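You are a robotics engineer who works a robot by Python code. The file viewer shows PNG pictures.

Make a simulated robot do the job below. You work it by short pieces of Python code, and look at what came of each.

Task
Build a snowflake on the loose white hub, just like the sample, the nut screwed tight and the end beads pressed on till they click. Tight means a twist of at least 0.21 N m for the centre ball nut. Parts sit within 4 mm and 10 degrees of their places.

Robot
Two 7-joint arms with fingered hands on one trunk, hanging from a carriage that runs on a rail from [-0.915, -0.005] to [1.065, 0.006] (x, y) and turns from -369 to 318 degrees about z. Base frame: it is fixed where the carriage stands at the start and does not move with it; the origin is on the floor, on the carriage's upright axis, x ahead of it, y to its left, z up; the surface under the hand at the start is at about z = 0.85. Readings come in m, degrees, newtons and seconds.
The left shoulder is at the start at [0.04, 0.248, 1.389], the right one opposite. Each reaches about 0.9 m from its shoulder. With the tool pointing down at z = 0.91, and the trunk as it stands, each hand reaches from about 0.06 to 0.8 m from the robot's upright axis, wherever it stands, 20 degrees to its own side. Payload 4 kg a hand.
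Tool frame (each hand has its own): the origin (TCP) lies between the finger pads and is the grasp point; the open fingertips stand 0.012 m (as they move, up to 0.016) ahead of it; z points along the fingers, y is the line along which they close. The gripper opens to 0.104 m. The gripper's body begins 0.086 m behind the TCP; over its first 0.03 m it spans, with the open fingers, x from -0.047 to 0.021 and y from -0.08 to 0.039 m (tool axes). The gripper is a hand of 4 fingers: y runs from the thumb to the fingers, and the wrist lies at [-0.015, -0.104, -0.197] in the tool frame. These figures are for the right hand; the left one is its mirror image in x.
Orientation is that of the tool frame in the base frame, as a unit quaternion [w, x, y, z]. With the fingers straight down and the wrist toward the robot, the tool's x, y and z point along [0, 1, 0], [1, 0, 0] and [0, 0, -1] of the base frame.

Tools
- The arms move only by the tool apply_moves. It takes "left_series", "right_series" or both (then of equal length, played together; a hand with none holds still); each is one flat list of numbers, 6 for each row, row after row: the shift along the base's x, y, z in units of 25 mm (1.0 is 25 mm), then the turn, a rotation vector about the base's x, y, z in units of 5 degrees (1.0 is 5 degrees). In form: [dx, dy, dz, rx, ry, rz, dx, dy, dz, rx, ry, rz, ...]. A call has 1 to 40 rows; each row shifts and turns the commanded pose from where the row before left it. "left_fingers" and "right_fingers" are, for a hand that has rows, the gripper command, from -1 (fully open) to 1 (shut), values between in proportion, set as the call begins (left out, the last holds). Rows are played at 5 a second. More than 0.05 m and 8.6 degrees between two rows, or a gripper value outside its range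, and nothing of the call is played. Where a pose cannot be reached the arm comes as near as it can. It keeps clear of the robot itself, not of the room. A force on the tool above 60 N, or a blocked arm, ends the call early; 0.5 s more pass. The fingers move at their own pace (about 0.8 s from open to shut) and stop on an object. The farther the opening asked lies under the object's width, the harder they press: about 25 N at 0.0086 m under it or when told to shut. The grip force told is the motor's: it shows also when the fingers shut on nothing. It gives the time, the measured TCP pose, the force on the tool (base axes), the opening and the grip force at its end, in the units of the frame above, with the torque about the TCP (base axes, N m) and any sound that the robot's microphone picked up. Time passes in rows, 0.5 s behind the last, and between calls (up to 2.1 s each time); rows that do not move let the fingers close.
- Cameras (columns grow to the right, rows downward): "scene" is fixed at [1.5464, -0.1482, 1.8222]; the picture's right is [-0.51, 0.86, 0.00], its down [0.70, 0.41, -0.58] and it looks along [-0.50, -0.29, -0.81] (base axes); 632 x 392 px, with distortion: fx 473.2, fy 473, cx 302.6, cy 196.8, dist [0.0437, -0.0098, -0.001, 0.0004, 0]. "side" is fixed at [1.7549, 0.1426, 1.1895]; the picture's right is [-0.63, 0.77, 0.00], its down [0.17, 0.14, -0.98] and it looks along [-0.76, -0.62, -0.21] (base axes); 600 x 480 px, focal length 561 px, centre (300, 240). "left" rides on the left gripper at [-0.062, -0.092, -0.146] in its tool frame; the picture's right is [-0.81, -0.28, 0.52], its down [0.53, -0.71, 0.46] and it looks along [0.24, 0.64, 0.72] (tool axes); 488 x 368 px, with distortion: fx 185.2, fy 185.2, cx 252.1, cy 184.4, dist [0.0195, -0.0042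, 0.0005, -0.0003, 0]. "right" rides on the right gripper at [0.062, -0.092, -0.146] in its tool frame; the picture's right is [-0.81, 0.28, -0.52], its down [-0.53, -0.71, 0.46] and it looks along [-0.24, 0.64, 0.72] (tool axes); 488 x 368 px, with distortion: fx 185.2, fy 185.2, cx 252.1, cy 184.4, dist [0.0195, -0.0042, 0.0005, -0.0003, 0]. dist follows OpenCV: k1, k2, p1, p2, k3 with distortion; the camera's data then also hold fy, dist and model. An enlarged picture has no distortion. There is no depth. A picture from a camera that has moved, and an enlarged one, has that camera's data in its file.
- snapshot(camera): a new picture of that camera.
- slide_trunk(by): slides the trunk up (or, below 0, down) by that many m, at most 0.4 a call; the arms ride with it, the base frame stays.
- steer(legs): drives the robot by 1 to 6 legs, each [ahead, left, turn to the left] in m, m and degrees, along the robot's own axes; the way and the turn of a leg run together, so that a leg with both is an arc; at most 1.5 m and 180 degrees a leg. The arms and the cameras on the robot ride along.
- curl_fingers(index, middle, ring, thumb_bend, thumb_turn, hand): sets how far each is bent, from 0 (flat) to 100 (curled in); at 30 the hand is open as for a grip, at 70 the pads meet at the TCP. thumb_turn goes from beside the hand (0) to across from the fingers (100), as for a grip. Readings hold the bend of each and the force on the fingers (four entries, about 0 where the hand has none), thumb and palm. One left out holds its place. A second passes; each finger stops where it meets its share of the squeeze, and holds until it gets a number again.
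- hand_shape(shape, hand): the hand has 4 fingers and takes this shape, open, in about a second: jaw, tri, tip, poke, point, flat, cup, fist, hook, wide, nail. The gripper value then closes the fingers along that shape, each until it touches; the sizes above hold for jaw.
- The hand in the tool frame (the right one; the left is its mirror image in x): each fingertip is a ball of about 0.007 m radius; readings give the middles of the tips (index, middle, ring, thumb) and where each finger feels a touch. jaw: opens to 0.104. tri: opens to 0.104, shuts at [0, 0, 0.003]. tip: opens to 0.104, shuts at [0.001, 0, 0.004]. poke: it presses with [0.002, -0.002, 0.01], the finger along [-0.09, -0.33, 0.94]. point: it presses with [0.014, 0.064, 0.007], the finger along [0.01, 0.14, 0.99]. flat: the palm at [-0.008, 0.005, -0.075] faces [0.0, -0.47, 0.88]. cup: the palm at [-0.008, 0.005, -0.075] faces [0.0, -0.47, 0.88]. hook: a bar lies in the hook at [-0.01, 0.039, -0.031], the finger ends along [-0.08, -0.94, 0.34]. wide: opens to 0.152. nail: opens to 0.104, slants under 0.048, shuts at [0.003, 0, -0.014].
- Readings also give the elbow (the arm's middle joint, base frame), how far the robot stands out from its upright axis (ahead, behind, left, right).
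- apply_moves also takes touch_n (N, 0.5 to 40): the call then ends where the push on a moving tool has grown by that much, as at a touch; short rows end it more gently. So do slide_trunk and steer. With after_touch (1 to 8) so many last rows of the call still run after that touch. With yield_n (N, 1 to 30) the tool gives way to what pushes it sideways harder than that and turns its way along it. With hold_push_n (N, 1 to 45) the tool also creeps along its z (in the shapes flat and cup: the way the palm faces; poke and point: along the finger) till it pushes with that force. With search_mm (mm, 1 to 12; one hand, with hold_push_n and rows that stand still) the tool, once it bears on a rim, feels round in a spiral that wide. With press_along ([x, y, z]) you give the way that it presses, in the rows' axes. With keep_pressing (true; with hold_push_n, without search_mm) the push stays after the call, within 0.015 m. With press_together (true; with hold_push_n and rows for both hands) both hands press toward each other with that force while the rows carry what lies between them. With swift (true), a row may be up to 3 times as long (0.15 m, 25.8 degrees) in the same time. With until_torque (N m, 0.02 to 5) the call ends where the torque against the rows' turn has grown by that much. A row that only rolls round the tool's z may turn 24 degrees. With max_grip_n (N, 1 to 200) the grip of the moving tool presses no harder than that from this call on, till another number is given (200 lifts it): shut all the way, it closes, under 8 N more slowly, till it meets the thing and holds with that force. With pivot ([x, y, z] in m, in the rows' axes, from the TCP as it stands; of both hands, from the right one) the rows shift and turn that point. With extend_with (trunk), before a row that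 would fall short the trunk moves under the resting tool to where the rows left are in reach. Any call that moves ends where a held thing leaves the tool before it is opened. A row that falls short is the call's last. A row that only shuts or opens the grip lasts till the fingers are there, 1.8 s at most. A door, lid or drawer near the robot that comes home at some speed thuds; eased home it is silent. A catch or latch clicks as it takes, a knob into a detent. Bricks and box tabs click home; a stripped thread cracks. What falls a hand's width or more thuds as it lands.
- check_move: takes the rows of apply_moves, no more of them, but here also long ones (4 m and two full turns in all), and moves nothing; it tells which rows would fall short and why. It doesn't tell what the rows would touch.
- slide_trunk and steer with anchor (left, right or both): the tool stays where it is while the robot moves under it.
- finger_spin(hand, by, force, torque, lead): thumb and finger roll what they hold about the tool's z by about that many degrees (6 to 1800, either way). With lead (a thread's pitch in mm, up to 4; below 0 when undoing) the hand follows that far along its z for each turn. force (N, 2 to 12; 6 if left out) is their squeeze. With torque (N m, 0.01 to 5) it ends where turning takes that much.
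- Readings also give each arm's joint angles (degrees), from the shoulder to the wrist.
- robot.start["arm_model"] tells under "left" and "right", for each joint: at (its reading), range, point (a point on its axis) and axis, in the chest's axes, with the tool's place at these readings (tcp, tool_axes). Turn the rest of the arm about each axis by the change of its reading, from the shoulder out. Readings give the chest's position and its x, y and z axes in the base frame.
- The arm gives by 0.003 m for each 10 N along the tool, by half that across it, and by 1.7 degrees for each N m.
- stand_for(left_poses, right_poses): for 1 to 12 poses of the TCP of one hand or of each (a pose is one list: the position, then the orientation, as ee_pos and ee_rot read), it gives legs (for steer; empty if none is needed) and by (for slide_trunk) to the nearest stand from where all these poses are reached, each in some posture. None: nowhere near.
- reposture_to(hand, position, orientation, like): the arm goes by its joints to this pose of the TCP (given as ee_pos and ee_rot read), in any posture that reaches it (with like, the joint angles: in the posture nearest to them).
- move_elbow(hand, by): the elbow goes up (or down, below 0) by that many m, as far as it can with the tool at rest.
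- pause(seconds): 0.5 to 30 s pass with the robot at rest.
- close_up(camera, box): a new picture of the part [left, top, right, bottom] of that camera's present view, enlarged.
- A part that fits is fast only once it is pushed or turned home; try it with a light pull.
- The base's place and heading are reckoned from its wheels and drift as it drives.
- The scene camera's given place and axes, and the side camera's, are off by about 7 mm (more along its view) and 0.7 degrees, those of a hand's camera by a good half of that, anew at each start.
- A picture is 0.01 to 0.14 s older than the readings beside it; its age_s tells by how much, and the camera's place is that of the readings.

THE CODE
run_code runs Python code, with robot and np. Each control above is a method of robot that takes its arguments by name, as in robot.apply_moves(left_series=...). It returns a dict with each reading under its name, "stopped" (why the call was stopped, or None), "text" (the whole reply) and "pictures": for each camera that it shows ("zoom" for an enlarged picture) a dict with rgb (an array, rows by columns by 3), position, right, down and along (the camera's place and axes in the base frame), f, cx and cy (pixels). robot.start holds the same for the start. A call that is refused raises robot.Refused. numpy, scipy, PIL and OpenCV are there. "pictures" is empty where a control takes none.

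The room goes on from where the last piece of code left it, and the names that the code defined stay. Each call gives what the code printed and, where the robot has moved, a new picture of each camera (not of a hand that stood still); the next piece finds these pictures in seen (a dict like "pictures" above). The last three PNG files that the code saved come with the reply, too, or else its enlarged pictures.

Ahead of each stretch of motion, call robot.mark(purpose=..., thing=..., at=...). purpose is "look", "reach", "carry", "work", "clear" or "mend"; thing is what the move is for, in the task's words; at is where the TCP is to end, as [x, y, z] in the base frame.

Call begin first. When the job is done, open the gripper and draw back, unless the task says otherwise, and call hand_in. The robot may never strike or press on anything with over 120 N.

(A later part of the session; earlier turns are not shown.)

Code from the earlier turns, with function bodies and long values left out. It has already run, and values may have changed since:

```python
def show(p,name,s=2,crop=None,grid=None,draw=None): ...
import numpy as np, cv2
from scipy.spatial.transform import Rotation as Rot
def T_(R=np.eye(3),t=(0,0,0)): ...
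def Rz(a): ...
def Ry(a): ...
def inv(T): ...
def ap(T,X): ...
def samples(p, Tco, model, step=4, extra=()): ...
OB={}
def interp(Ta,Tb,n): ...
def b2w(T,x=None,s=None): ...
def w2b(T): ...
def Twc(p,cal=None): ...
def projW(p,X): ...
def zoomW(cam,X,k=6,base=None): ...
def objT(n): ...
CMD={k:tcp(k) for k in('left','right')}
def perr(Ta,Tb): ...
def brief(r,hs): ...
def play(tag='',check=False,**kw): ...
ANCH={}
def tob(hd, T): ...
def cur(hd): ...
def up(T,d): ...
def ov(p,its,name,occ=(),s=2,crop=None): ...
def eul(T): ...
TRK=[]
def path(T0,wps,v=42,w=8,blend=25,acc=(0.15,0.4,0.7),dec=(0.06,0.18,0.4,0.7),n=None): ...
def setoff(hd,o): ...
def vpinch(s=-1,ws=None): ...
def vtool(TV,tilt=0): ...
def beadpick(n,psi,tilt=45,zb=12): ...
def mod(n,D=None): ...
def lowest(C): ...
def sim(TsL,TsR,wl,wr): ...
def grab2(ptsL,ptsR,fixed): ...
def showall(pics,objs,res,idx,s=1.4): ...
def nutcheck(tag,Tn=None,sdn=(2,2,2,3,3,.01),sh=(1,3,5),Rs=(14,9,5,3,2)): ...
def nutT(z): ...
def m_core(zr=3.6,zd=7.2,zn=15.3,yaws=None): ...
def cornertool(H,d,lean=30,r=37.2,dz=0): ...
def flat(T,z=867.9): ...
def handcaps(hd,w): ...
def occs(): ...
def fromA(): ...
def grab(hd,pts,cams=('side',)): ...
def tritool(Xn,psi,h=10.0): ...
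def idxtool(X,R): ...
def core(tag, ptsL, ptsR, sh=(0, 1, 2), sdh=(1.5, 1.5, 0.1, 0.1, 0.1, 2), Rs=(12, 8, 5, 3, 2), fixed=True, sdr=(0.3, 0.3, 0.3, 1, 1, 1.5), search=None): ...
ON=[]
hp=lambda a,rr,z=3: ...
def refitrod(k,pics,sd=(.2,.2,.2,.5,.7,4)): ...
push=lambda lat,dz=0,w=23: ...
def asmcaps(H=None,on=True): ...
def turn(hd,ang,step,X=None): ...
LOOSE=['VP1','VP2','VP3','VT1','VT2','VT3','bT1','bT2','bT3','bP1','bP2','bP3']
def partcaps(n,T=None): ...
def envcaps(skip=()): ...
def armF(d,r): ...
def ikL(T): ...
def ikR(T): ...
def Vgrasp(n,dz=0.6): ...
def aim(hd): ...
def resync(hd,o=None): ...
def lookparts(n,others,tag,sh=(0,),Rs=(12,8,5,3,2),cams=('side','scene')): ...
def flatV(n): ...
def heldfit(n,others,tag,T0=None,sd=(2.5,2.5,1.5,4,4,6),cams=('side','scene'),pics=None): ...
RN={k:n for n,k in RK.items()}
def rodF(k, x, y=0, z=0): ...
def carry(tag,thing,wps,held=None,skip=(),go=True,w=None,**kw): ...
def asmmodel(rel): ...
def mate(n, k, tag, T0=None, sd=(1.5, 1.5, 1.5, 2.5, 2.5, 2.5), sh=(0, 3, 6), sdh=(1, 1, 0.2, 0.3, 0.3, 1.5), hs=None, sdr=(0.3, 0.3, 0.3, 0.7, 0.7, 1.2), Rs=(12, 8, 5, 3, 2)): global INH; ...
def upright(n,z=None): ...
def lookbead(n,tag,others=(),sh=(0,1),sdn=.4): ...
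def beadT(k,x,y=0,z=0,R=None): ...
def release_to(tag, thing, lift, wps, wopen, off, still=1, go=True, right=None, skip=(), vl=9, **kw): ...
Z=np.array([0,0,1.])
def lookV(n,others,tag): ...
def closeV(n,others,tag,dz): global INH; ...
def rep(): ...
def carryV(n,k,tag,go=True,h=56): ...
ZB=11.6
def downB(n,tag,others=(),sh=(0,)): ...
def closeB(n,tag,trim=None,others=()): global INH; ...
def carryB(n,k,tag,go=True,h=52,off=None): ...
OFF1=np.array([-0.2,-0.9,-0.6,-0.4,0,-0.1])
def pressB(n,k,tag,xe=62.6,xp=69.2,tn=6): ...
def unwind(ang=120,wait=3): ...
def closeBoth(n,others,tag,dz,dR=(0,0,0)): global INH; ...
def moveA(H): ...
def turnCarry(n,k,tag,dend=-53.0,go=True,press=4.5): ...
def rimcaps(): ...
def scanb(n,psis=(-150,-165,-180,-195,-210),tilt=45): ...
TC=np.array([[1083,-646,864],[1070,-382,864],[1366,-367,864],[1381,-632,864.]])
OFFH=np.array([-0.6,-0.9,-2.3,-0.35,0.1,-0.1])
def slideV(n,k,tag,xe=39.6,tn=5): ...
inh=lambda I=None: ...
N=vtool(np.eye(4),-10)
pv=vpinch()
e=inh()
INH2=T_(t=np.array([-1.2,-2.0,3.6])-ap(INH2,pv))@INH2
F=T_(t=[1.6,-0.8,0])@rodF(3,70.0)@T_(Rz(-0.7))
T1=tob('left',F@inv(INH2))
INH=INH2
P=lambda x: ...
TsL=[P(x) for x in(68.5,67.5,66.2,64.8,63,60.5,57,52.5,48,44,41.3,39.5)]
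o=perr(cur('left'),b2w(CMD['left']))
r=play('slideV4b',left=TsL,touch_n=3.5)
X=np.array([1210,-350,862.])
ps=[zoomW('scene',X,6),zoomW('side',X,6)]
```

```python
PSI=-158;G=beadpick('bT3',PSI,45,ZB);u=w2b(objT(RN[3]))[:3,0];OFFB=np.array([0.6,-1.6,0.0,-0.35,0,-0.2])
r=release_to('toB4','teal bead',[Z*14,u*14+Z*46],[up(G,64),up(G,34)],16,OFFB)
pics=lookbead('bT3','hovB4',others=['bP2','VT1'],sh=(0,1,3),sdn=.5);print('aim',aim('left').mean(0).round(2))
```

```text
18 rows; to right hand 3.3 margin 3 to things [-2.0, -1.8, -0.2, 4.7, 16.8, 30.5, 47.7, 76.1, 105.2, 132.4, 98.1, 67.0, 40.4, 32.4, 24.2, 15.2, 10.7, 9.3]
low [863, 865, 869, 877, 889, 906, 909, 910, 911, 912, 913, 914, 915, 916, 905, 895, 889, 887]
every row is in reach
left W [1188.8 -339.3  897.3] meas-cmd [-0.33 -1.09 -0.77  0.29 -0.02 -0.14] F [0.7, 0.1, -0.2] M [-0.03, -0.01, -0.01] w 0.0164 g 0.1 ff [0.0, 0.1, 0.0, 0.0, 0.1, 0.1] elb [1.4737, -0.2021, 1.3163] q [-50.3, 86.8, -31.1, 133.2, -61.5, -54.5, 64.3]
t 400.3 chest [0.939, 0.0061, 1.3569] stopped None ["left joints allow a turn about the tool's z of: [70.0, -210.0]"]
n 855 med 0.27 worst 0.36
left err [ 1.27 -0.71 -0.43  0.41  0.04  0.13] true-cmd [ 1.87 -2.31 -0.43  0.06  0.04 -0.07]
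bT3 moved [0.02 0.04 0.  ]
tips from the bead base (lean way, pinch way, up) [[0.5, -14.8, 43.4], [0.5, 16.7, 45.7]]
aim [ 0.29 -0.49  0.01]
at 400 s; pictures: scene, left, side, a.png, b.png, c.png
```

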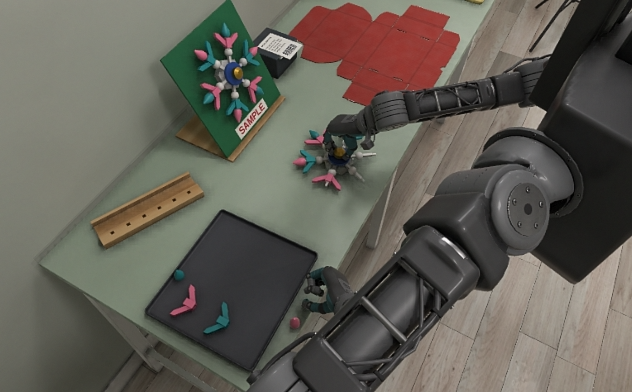

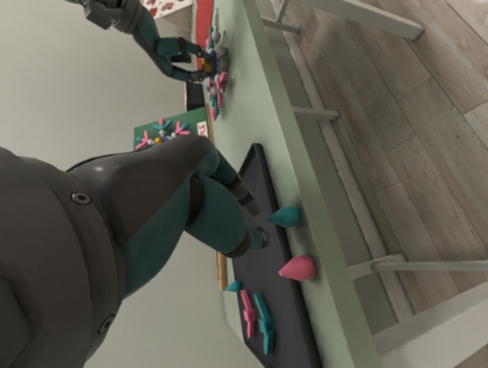

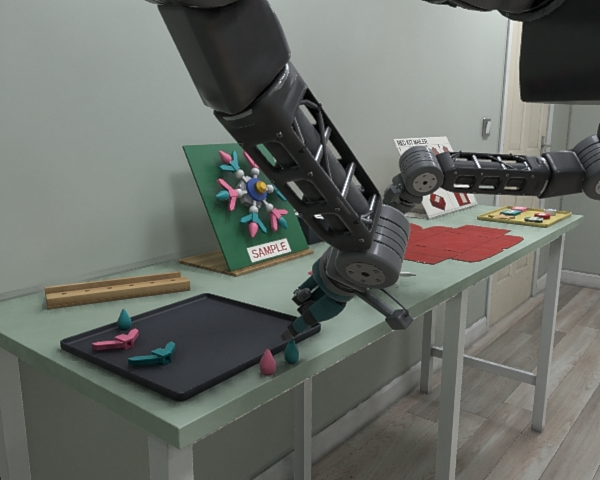

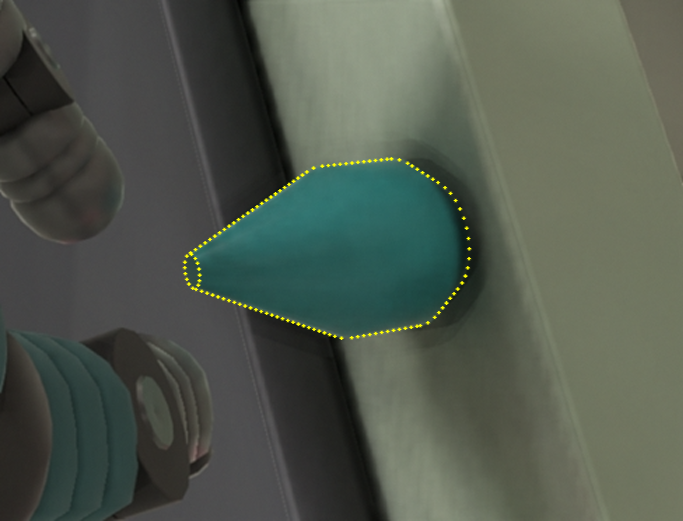

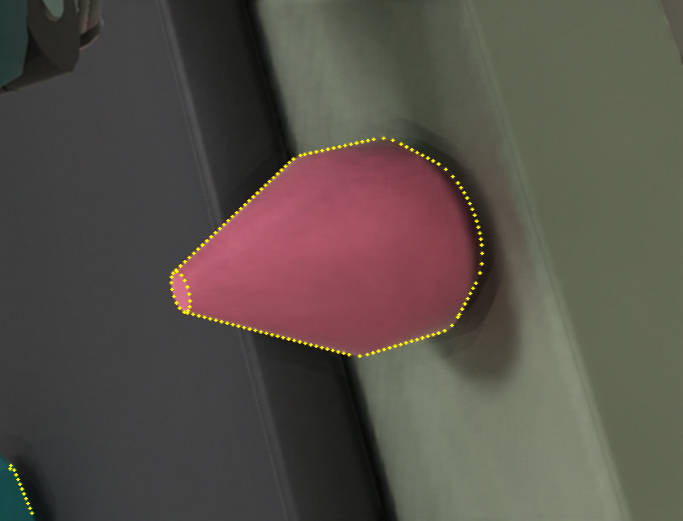

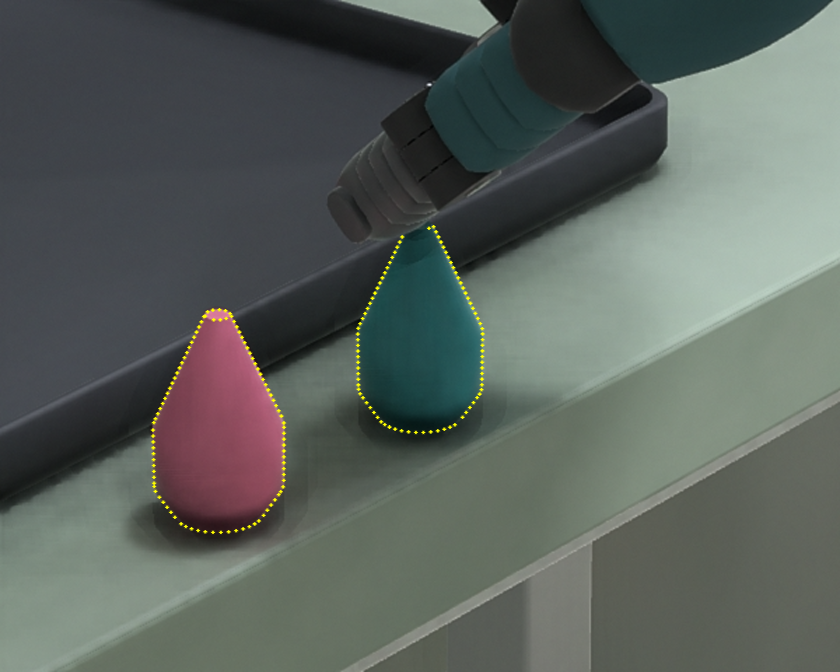

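```python
setoff('left',perr(cur('left'),b2w(CMD['left']))+[-0.9,0.6,0.1,0,0,0]);PBD=np.array([0.0,-0.3,3.3]);ZB=11.9
pics=downB('bT3','downB4',['bP2','VT1'],sh=(0,3))
```

```text
left W [1189.3 -339.3  865.8] meas-cmd [ 0.38 -0.88  1.21  0.68  0.07  0.14] F [0.5, -0.8, 0.1] M [-0.01, 0.01, 0.02] w 0.0299 g 0.0 ff [0.1, 0.0, 0.0, 0.0, 0.0, 0.1] elb [1.4716, -0.1722, 1.2817] q [-45.3, 78.3, -34.6, 127.1, -64.3, -49.0, 62.2]
t 402.0 chest [0.939, 0.0062, 1.3573] stopped None ["left joints allow a turn about the tool's z of: [160.0, -210.0]"]
[[0.0002, 0.0224, 0.0037], [0.0081, -0.0037, -0.0469], [0.0245, -0.0075, -0.0561], [0.0003, -0.0229, 0.0031]] None
n 800 med 0.28 worst 0.37
left err [ 0.38 -0.13  0.66  0.46  0.06  0.16] true-cmd [ 1.36 -1.84  0.33  0.52  0.1   0.09]
bT3 moved [-0.02 -0.04  0.  ]
tips from the bead base (lean way, pinch way, up) [[0.6, -22.3, 12.3], [0.3, 23.0, 12.9]]
at 402 s; pictures: scene, left, side, a.png, b.png
```

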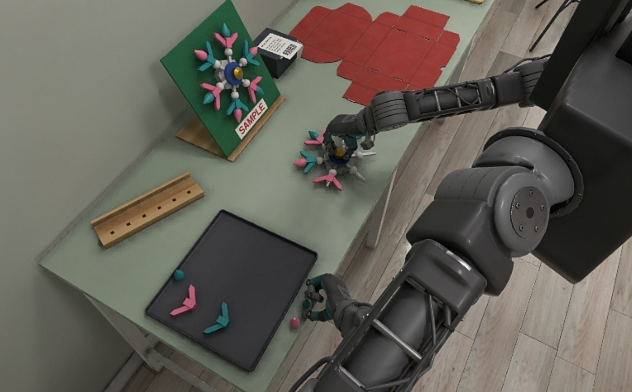

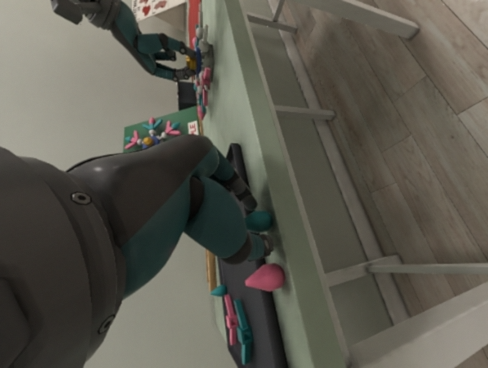

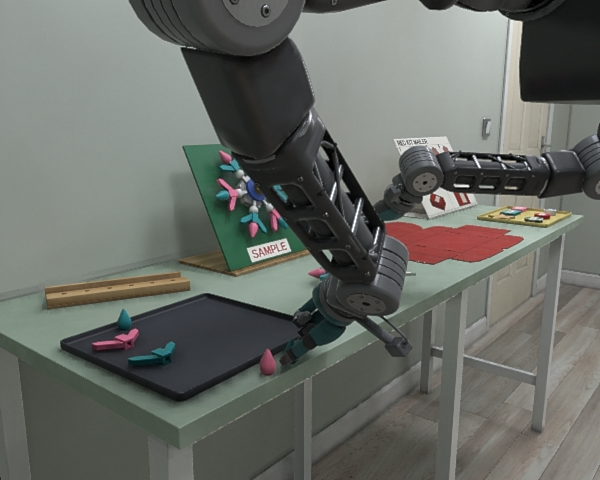

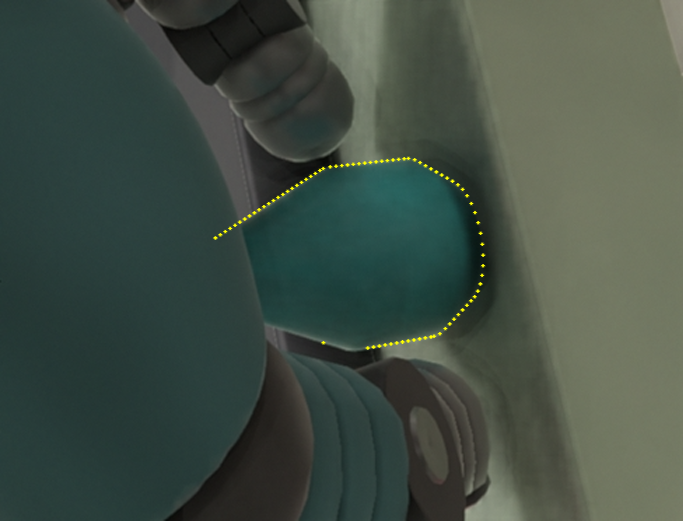

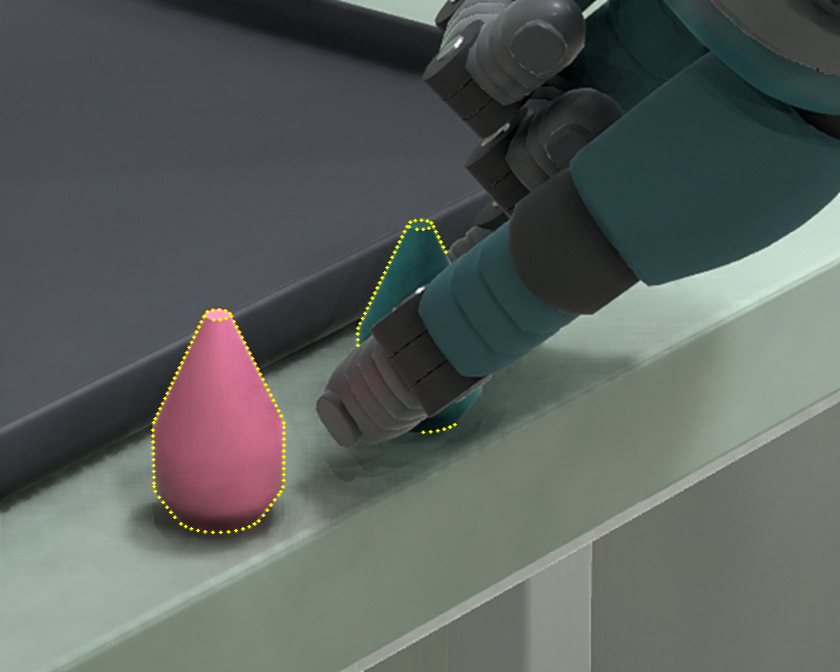

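```python
pics=closeB('bT3','closeB4',None,['bP2','VT1'])
pics=core('c7',[],[hp(120,85),hp(180,85),hp(240,70),hp(0,0,15)],sh=None,search=(1,1,.1,.1,.1,2),Rs=(14,9,5,3,2));rep()
ov(pics[1],[(objT(n),mod(n)) for n in ON],'c.png',occs(),1.3)
def carryB(n,k,tag,go=True,h=52,off=None):
    A0=ANCH['left'];setoff('left',OFFH if off is None else off);T0=cur('left')
    wps=[up(T0,h),beadT(k,114,0,36),beadT(k,98,0,1),beadT(k,84.5)]
    r=carry(tag,('teal' if n[1]=='T' else 'pink')+' bead',wps,held=n,skip=[n],go=go)
    if isinstance(r,list): ANCH['left']=A0
    else: LOOSE.remove(n);print(r['left_fingertips'],r.get('left_touch'))
    return r
_=carryB('bT3',3,'carryB4',go=False,h=62,off=OFF1)
```

```text
left W [1189.6 -339.2  865.4] meas-cmd [ 0.68 -0.78  0.81  0.28 -0.14  0.02] F [-0.3, -0.5, 3.1] M [0.0, 0.0, -0.01] w 0.0164 g 15.8 ff [14.0, 0.1, 0.0, 0.0, 14.2, 0.1] elb [1.4732, -0.1659, 1.2811] q [-45.3, 78.0, -34.6, 126.9, -64.7, -49.3, 61.9]
t 403.5 chest [0.939, 0.006, 1.3573] stopped None ["left joints allow a turn about the tool's z of: [160.0, -210.0]"]
[[-0.002, 0.0151, 0.0035], [0.0076, -0.004, -0.0525], [0.0245, -0.0063, -0.0604], [-0.0002, -0.0151, 0.0029]] [[-0.0025, 0.0105, 0.0042], None, None, [0.0, -0.0113, 0.0032]]
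search [-0.91  0.18 -0.08  0.3  -0.4  -0.  ] score 2.04
n 546 med 0.3 worst 0.38
left err [ 0.59 -0.94  0.33  0.34  0.08 -0.01] true-cmd [ 1.95 -2.78  0.66  0.86  0.18  0.08]
bT3 [1191.03 -341.83  850.43   -0.01   -1.24    0.27] moved [ 0.05  0.35  0.4   0.27 -1.24 -0.  ]
pinch point in tool [-1.5   0.34  2.48] axis [ 0.694  0.019 -0.719]
search [-0.75 -0.12  0.02 -0.03  0.   -0.09] score 1.22
n 2147 med 0.38 worst 0.86
right err [ 0.67  0.08 -0.07  0.   -0.19 -0.04] true-cmd [ 1.13 -2.19  3.07 -0.45  0.38 -0.17]
hub [ 800.43 -469.76  867.84 -169.52    0.11   -0.11] nut [-0.11 -0.08 15.04] tips {0: [1.0, 0.6], 1: [0.1, 1.0], 2: [-0.7, 0.4], 3: [-0.0, -0.0], 4: [0.1, -0.0], 5: [-1.2, 0.4]}
  VT3 arm 0 r,side,up [62.7  0.2 -0. ] yaw,up [2.4 0.5] roll 0.2
  bP3 arm 0 r,side,up [89.   0.9  0.6] yaw,up [0.2 0.2] tip [123.    1.1   0.8]
  VP2 arm 1 r,side,up [63.3  0.   0.3] yaw,up [-2.1 -0.2] roll -0.8
  bT2 arm 1 r,side,up [89.1 -0.4  0.6] yaw,up [0.2 0.2] tip [123.1  -0.3   0.7]
  VT2 arm 2 r,side,up [63.1  0.1 -0.1] yaw,up [-2.1  0.1] roll -0.4
  bP1 arm 2 r,side,up [89.1 -0.4  0.4] yaw,up [-0.3  0.2] tip [123.1  -0.5   0.5]
  VP3 arm 3 r,side,up [63.   0.4  0. ] yaw,up [0.3 0.1] roll -0.5
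21 rows; to right hand 61.8 margin 5 to things [16.9, 22.6, 37.7, 54.5, 67.6, 82.7, 97.2, 113.0, 129.4, 145.4, 148.6, 136.3, 119.6, 102.1, 84.8, 68.1, 51.5, 26.8, 14.1, 6.9, 4.4]
z [870, 887, 916, 925, 924, 922, 921, 920, 919, 917, 916, 915, 914, 912, 911, 910, 908, 888, 874, 872, 872]
every row is in reach
at 404 s; pictures: scene, left, side, a.png, b.png, c.png
```

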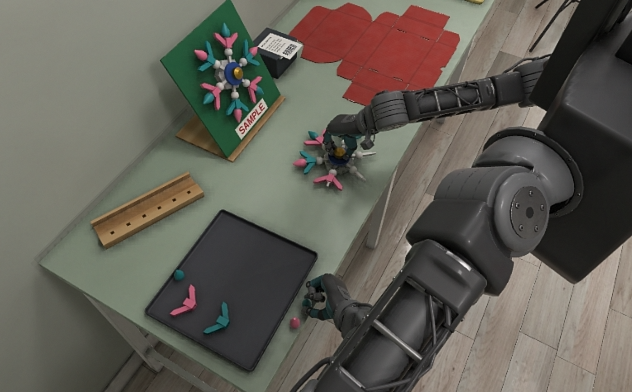

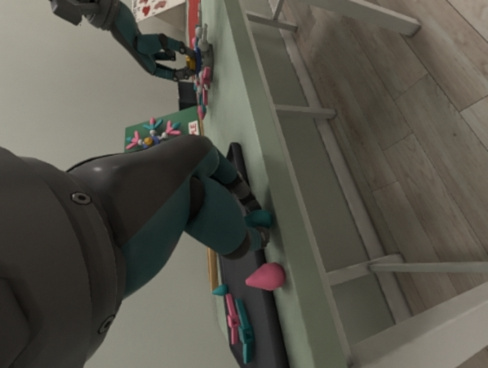

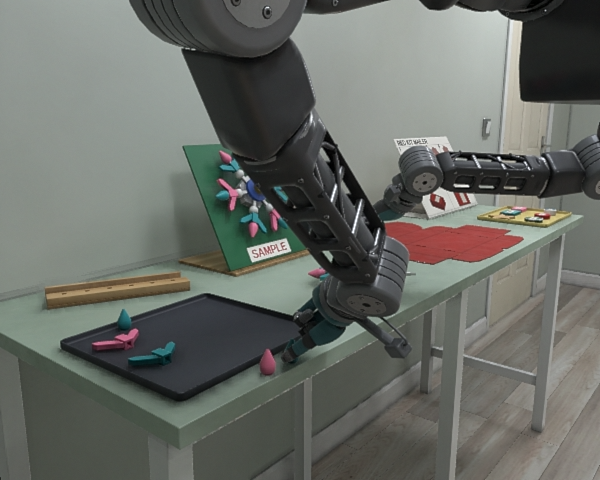

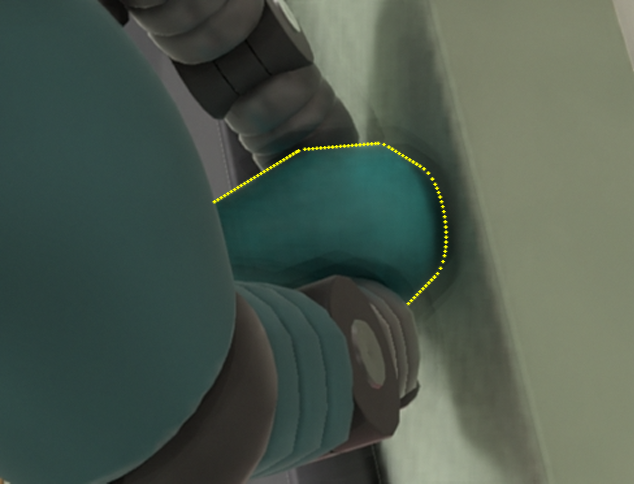

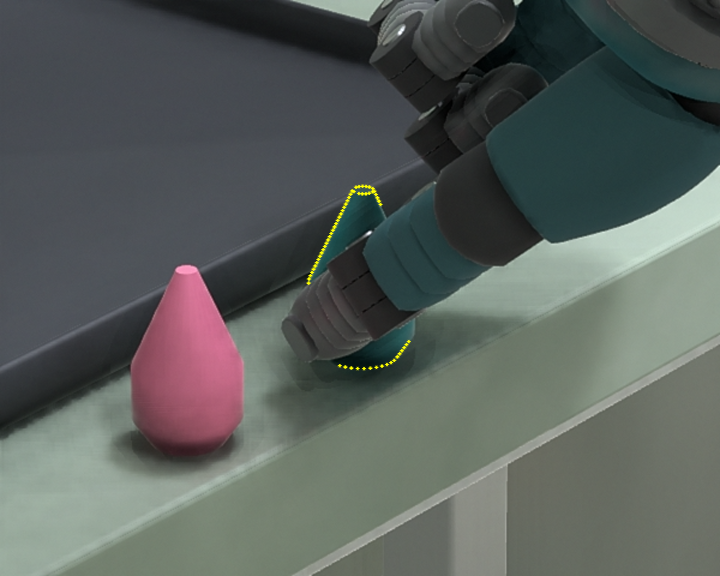

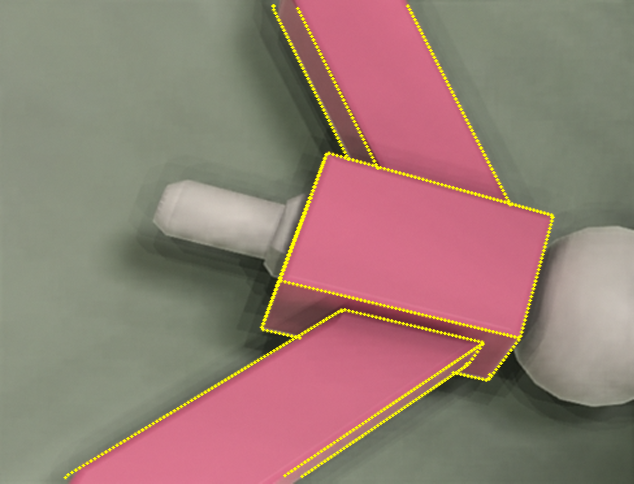

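```python
r=carryB('bT3',3,'carryB4',h=62,off=np.array([-1.0,-0.9,-1.0,-0.2,-0.2,0]))
pics=mate('bT3',3,'preB4',sd=(1.5,1.5,1.5,3,3,.01),sh=(0,3,7));print('aim',aim('left').mean(0).round(2),aim('right').mean(0).round(2))
```

```text
21 rows; to right hand 63.4 margin 5 to things [16.9, 22.6, 37.7, 54.5, 67.5, 82.6, 97.0, 112.7, 129.1, 145.0, 148.1, 136.8, 120.2, 102.7, 85.5, 68.9, 52.3, 27.7, 14.9, 7.7, 5.2]
z [870, 887, 916, 925, 924, 922, 921, 920, 919, 918, 916, 915, 914, 913, 911, 910, 908, 888, 875, 873, 873]
every row is in reach
left W [ 920.7 -445.8  873. ] meas-cmd [-0.47  0.51 -0.15 -0.35 -0.04 -0.14] F [-0.3, 0.5, 0.1] M [-0.02, -0.01, 0.0] w 0.0152 g 15.9 ff [14.1, 0.1, 0.1, 0.0, 14.0, 0.1] elb [1.3287, -0.1015, 1.0756] q [-17.1, 31.1, -29.3, 112.8, -18.7, -32.3, 103.7]
t 408.1 chest [0.939, 0.0061, 1.3569] stopped None ["left joints allow a turn about the tool's z of: [310.0, -150.0]"]
[[-0.0034, 0.0128, 0.0043], [0.0082, -0.003, -0.0579], [0.0248, -0.0037, -0.0663], [-0.0027, -0.0152, 0.0018]] [[-0.0028, 0.0099, 0.0041], None, None, [-0.0024, -0.011, 0.0031]]
search [-0.    0.56 -2.27  1.96  1.03  0.  ] score 2.4
n 5281 med 0.37 worst 1.15
left err [-0.16 -0.17 -0.39 -0.02  0.08 -0.01] true-cmd [-1.15 -0.9  -0.18 -0.25  0.09 -0.21]
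right err [-0.02  0.05  0.03  0.01 -0.04 -0.01] true-cmd [ 1.06 -2.06  3.09 -0.44  0.29 -0.17]
bT3 on rod 3 xyz [82.15  3.45  2.82] yaw,up [ 0.95 -2.59]
hub [ 800.34 -469.74  867.83 -171.1     0.17   -0.12] rod in hub [-0.34 -0.03  0.27 -0.02  0.54 -0.1 ] pinch in tool [-3.72 -0.04  3.3 ]
aim [ 0.12 -0.36 -0.49] [ 0.03 -0.03 -0.23]
at 408 s; pictures: scene, left, side, a.png, b.png, c.png
```

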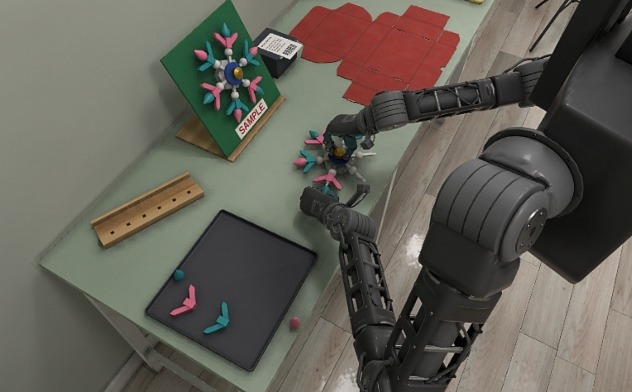

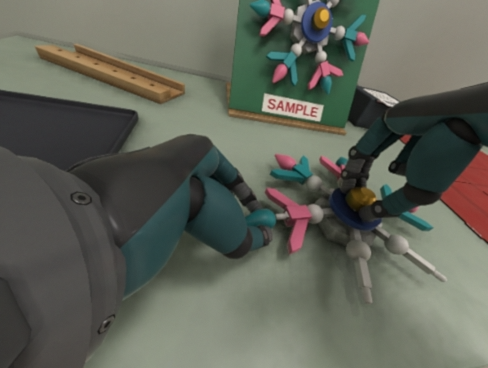

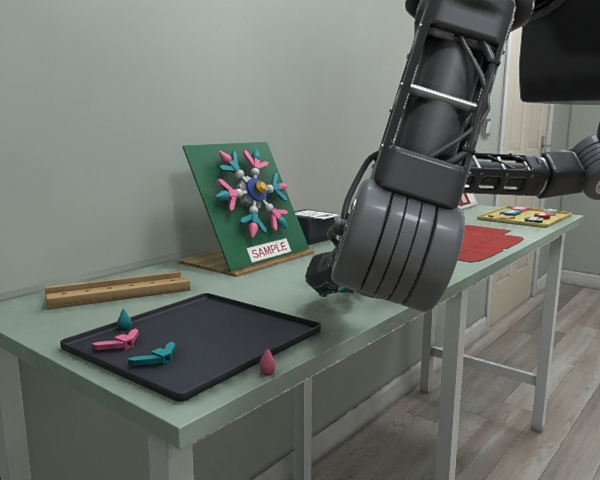

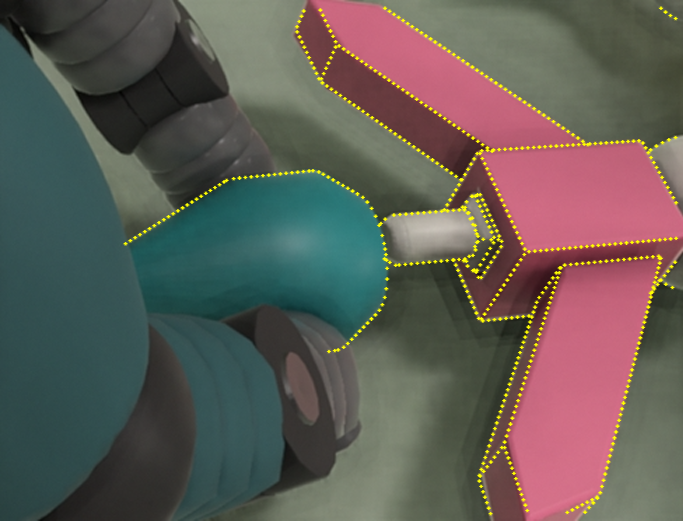

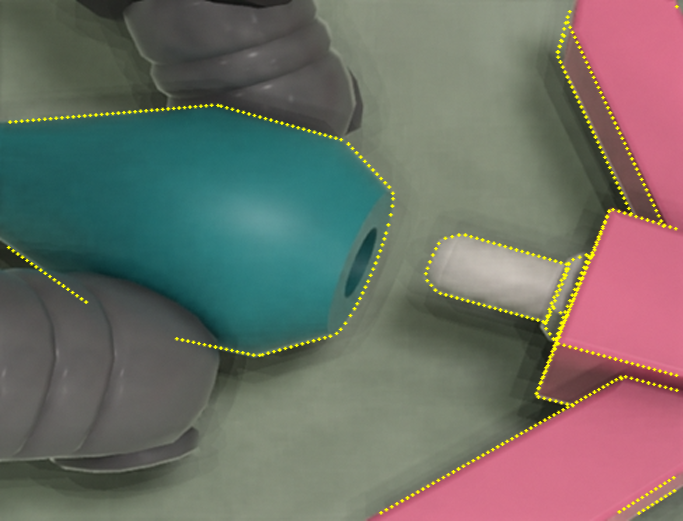

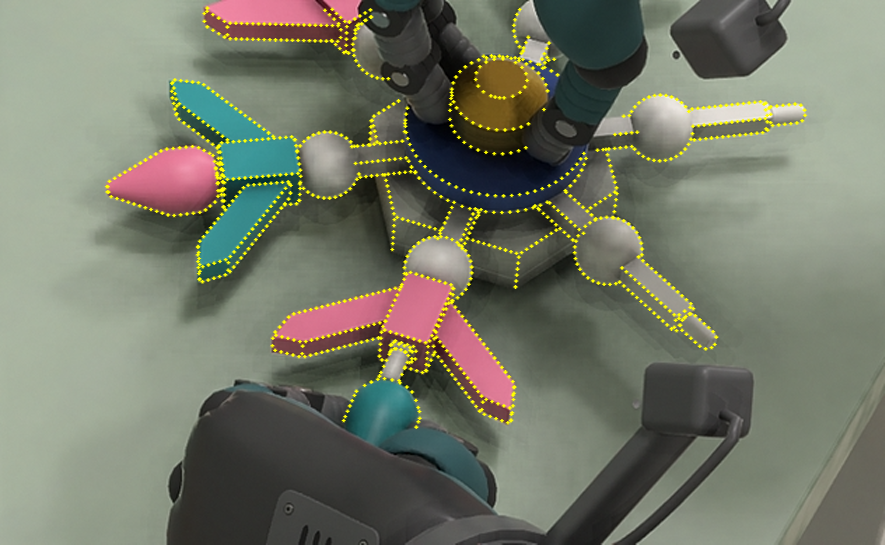

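```python
def alignB(n,k,tag,x=79.8):
    Rk=cur('left')[:3,:3];TsL=interp(CMD['left'],tob('left',beadT(k,x,R=Rk)),2)
    robot.mark(purpose='carry',thing=('teal' if n[1]=='T' else 'pink')+' bead',at=(TsL[-1][:3,3]/1000).round(4).tolist())
    r=play(tag,left=TsL);return mate(n,k,tag,sd=(1,1,1,2,2,.01),sh=(0,3))
pics=alignB('bT3',3,'alignB4')
```

```text
left W [ 918.  -451.6  870.4] meas-cmd [-1.5  -1.24 -0.71 -0.25  0.26 -0.06] F [-0.2, -0.6, -0.3] M [0.03, 0.01, 0.01] w 0.0152 g 15.8 ff [14.1, 0.0, 0.0, 0.1, 14.1, 0.0] elb [1.3284, -0.1144, 1.0748] q [-14.6, 32.0, -31.0, 112.4, -16.5, -34.8, 101.5]
t 409.0 chest [0.939, 0.0061, 1.3569] stopped None ["left joints allow a turn about the tool's z of: [310.0, -140.0]"]
search [-0.   -0.44 -0.05  0.18 -0.24  0.  ] score 2.42
n 5227 med 0.37 worst 0.79
left err [-0.06 -0.11 -0.22 -0.01  0.09 -0.04] true-cmd [-1.34 -1.12 -0.71 -0.22  0.34 -0.27]
right err [-0.01 -0.01 -0.07 -0.02 -0.02  0.01] true-cmd [ 1.09 -2.07  3.05 -0.46  0.24 -0.15]
bT3 on rod 3 xyz [79.54 -0.3  -0.32] yaw,up [-0.5  -0.48]
hub [ 800.38 -469.73  867.83 -170.96    0.21   -0.12] rod in hub [-0.35  0.    0.3  -0.09  0.67 -0.06] pinch in tool [-3.72 -0.01  3.32]
at 409 s; pictures: scene, left, side, a.png, b.png
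```

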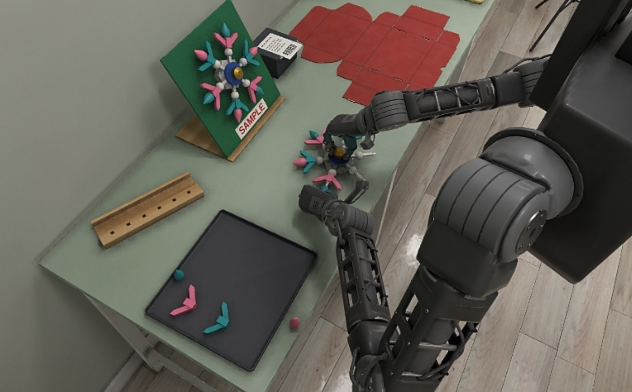

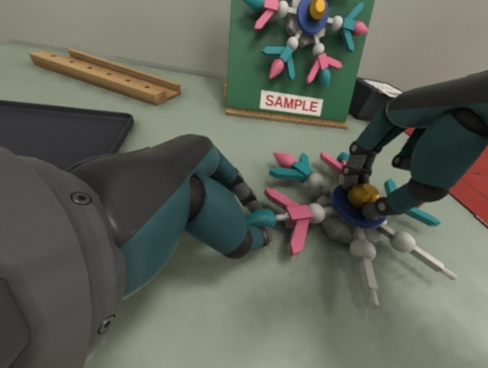

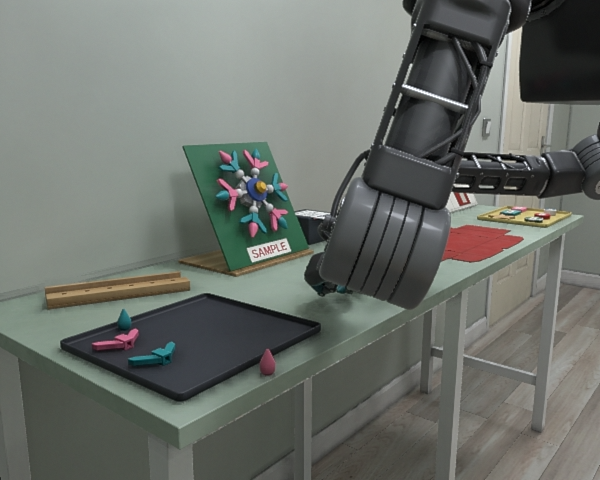

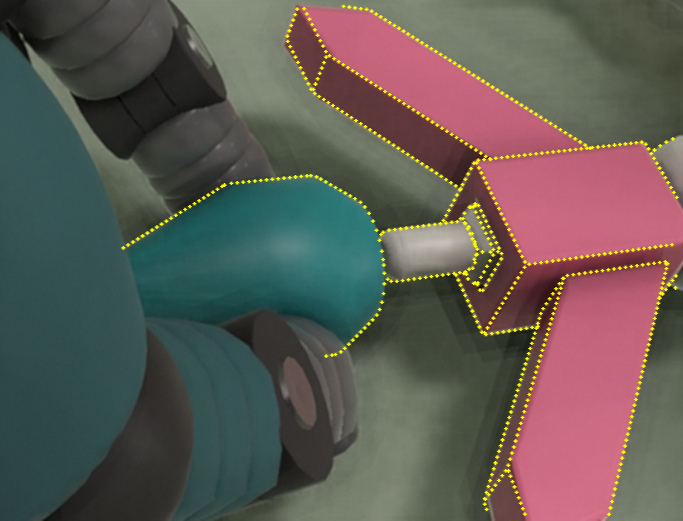

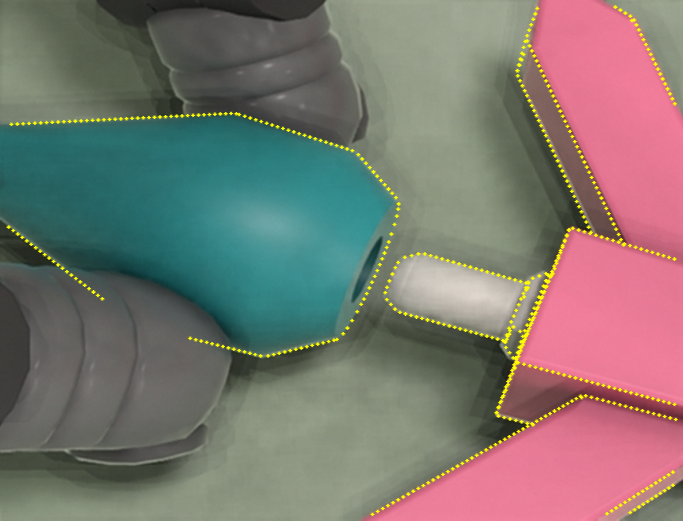

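```python
def pressB(n,k,tag,xe=62.6,xp=69.2,tn=6):
    Rk=cur('left')[:3,:3];e=(inv(objT(RN[k]))@objT(n));x0=e[0,3];B=lambda x:tob('left',beadT(k,x,R=Rk))
    pre=[] if x0<80.3 and np.abs(e[1:3,3]).max()<0.9 else interp(CMD['left'],B(min(max(x0-1.2,79.3),80.5)),2)
    TsL=pre+[B(x) for x in(78.6,77.3,75.5,73,70.5,68,66,64,xe,xe,64.5,67,xp,xp,xp)]
    robot.mark(purpose='work',thing=('teal' if n[1]=='T' else 'pink')+' bead',at=(TsL[-1][:3,3]/1000).round(4).tolist())
    o=perr(cur('left'),b2w(CMD['left']));u=objT(RN[k])[:3,0]
    r=play(tag,left=TsL,touch_n=tn);brief(r,('right',));F=np.array(r.get('left_mean force',r['left_force']));print('along rod',(F@u).round(2),F,r['left_fingertips'])
    if r['stopped']:
        resync('left',o);resync('right');T0=None
    else:
        setoff('left',np.r_[o[:3]-u*1.3,o[3:]]);T0=rodF(k,67.2)@T_(Ry(90))
    return r,T0
r,T0=pressB('bT3',3,'pressB4')
pics=mate('bT3',3,'pressB4',T0=T0,sd=(1.5,1.5,2,3,3,.01),Rs=(16,10,6,3,2),sh=(0,3,7))
```

```text
left W [ 911.8 -450.6  870.3] meas-cmd [ 2.6   0.84 -1.36 -0.26  0.27 -0.19] F [2.4, 1.3, -1.1] M [-0.03, -0.01, -0.04] w 0.0158 g 16.0 ff [14.5, 0.0, 0.0, 0.0, 15.1, 0.0] elb [1.3209, -0.1183, 1.0727] q [-13.5, 31.2, -32.1, 112.1, -17.1, -36.5, 101.8]
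t 411.0 chest [0.939, 0.0063, 1.3569] stopped stopped in row 8 (left hand): the force on the tool changed by as much as was asked; the commanded pose now lies on the row's line, as far along as the tool got ["left joints allow a turn about the tool's z of: [310.0, -110.0]", "stopped in row 8 (left hand): the force on the tool changed by as much as was asked; the commanded pose now lies on the row's line, as far along as the tool got"]
right W [ 799.2 -471.   894.7] meas-cmd [-2.01 -2.47  2.64 -0.36  0.48 -0.33] F [-2.3, -0.4, 0.2] M [-0.02, 0.0, -0.02] w 0.0228 g 15.8 ff [7.1, 11.0, 0.0, 0.0, 13.9, 0.1] elb [0.5564, -0.1005, 1.0978] q [32.4, 19.4, -66.7, 96.9, 6.2, -70.6, 56.9]
t 411.0 chest [0.939, 0.0063, 1.3569] stopped stopped in row 8 (left hand): the force on the tool changed by as much as was asked; the commanded pose now lies on the row's line, as far along as the tool got ["left joints allow a turn about the tool's z of: [310.0, -110.0]", "stopped in row 8 (left hand): the force on the tool changed by as much as was asked; the commanded pose now lies on the row's line, as far along as the tool got"]
along rod 2.58 [ 2.4  1.3 -1.1] [[-0.0034, 0.0128, 0.0043], [0.0082, -0.003, -0.0579], [0.0248, -0.0037, -0.0663], [-0.003, -0.0164, 0.0017]]
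search [-0.58 -2.67  4.4   2.46 -0.78 -0.  ] score 1.52
n 3810 med 0.41 worst 1.04
left err [ 0.31  0.17  0.48  0.06 -0.04 -0.  ] true-cmd [-3.9   1.26  2.41  0.1   0.55 -0.18]
right err [-0.08 -0.33 -0.47 -0.05  0.07  0.01] true-cmd [-1.05 -2.35  0.35 -0.6   0.45 -0.36]
bT3 on rod 3 xyz [76.86 -2.28 -0.32] yaw,up [-3.94 -2.82]
hub [ 796.19 -471.11  867.96 -168.82    0.27   -0.15] rod in hub [-0.33 -0.09  0.36 -0.01  0.4  -0.03] pinch in tool [1.05 1.93 2.98]
at 411 s; pictures: scene, right, left, side, a.png, b.png, c.png
```

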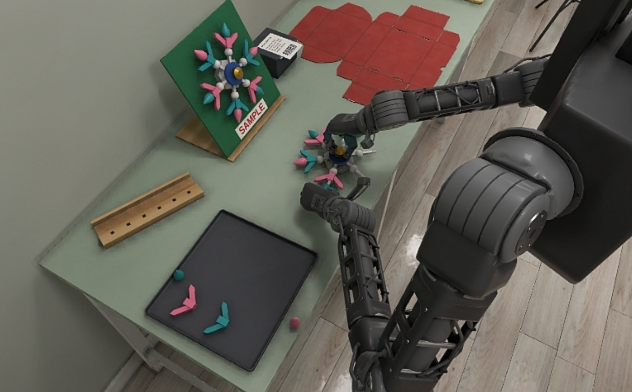

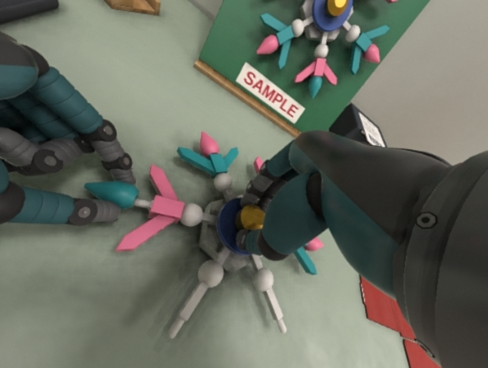

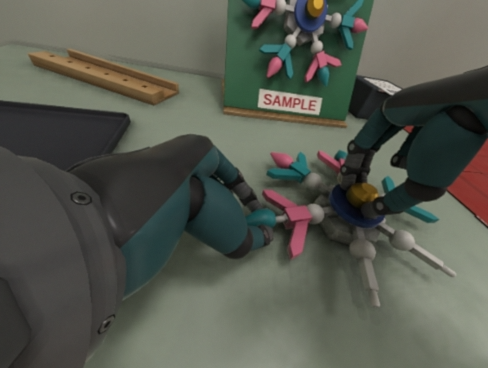

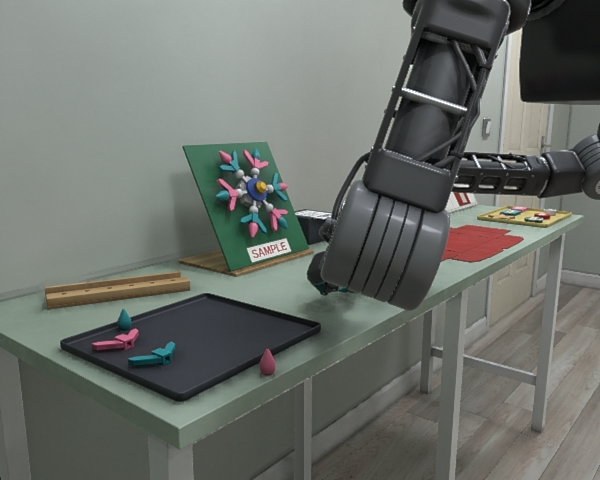

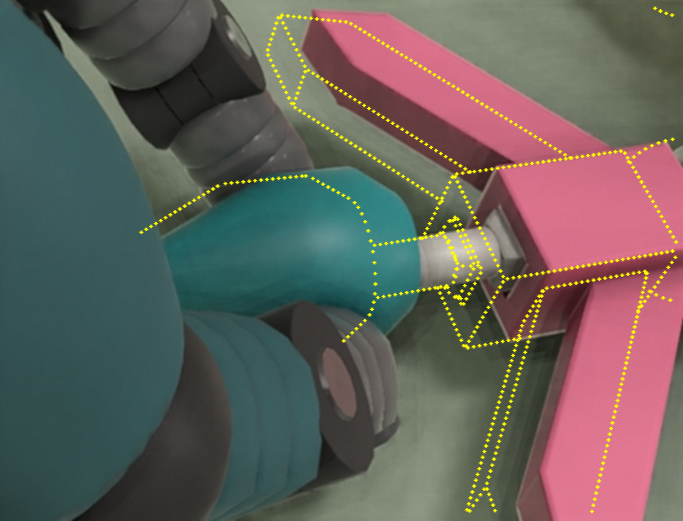

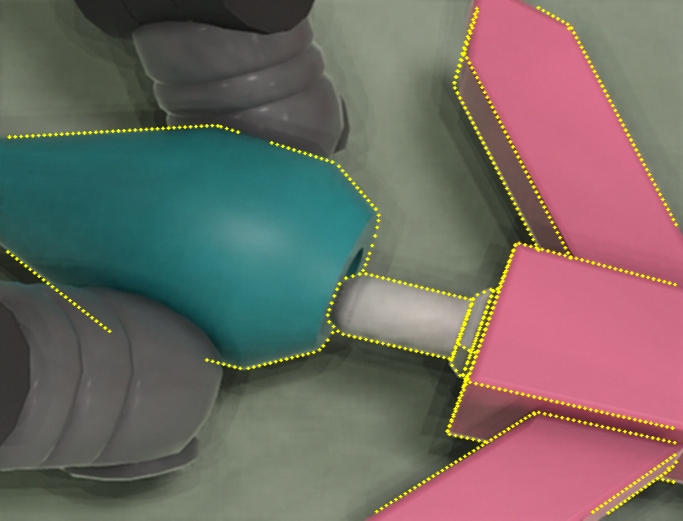

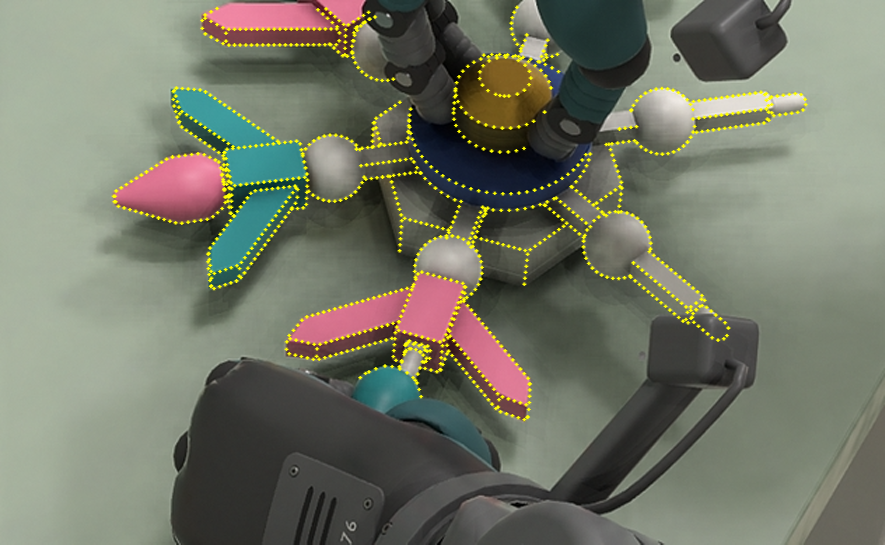

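```python
INH=T_(t=np.array([-3.72,0,3.3]))@T_(Rot.align_vectors([[0.694,0.0,-0.72]],[[0,0,1]])[0].as_matrix())@T_(t=(0,0,-12))
F=w2b(objT(RN[3]));T1=T_(t=F[:3,0]*7.0+F[:3,1]*1.2)@CMD['left']
robot.mark(purpose='mend',thing='teal bead',at=(T1[:3,3]/1000).round(4).tolist())
r=play('easeB4',left=path(CMD['left'],[T1],n=3),right=path(CMD['right'],[up(CMD['right'],-3.5)],n=3))
setoff('left',np.array([-1.2,-1.0,-0.7,-0.22,0.3,-0.2]));setoff('right',np.array([0.3,-2.3,3.1,-0.45,0.3,-0.2]))
moveA(T_(t=[2,0.5,0])@objT('hub'))
pics=mate('bT3',3,'easeB4',sd=(1.5,1.5,1.5,3,3,.01),sh=(0,3,7),hs=(1.5,1.5,.1,.2,.2,1.5),Rs=(24,16,10,6,3,2))
```

```text
left W [ 919.2 -448.6  869.1] meas-cmd [ 1.62  0.65 -2.21  0.13  0.16  0.07] F [-0.6, -0.3, -0.3] M [0.04, -0.01, 0.0] w 0.0166 g 7.5 ff [5.9, 0.1, 0.0, 0.0, 5.9, 0.0] elb [1.3265, -0.1179, 1.0764] q [-14.6, 31.9, -31.4, 112.8, -17.2, -36.0, 102.1]
right W [ 799.9 -470.8  893.7] meas-cmd [-0.22 -1.28  2.56 -0.37  0.26 -0.21] F [-0.3, 0.6, 4.4] M [0.1, -0.02, 0.04] w 0.0228 g 16.1 ff [7.8, 10.1, 0.0, 0.1, 18.5, 0.0] elb [0.5593, -0.0997, 1.0979] q [32.4, 19.3, -66.7, 96.7, 6.3, -70.4, 56.8]
t 412.1 chest [0.9389, 0.0061, 1.357] stopped None ["left joints allow a turn about the tool's z of: [310.0, -120.0]", "right joints allow a turn about the tool's z of: [80.0, -180.0]"]
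search [ 0.55  0.72 -0.01 -0.04 -0.03 -0.02] score 1.45
search [-0.26 -0.26 -0.09  6.35 -4.57  0.  ] score 2.06
n 5154 med 0.38 worst 0.71
left err [-0.19 -0.09 -0.25  0.02  0.01  0.05] true-cmd [-0.58  0.09 -0.6   0.12  0.22  0.01]
right err [ 0.02  0.1   0.14  0.01 -0.02 -0.  ] true-cmd [ 0.05 -2.74  3.74 -0.58  0.33 -0.12]
bT3 on rod 3 xyz [82.17 -1.86  0.53] yaw,up [ 6.67 -1.62]
hub [ 797.66 -471.52  867.95 -168.91    0.14   -0.14] rod in hub [-0.34  0.    0.38 -0.04  0.7  -0.01] pinch in tool [-3.76 -0.48  2.91]
at 412 s; pictures: scene, left, side, a.png, b.png, c.png
```

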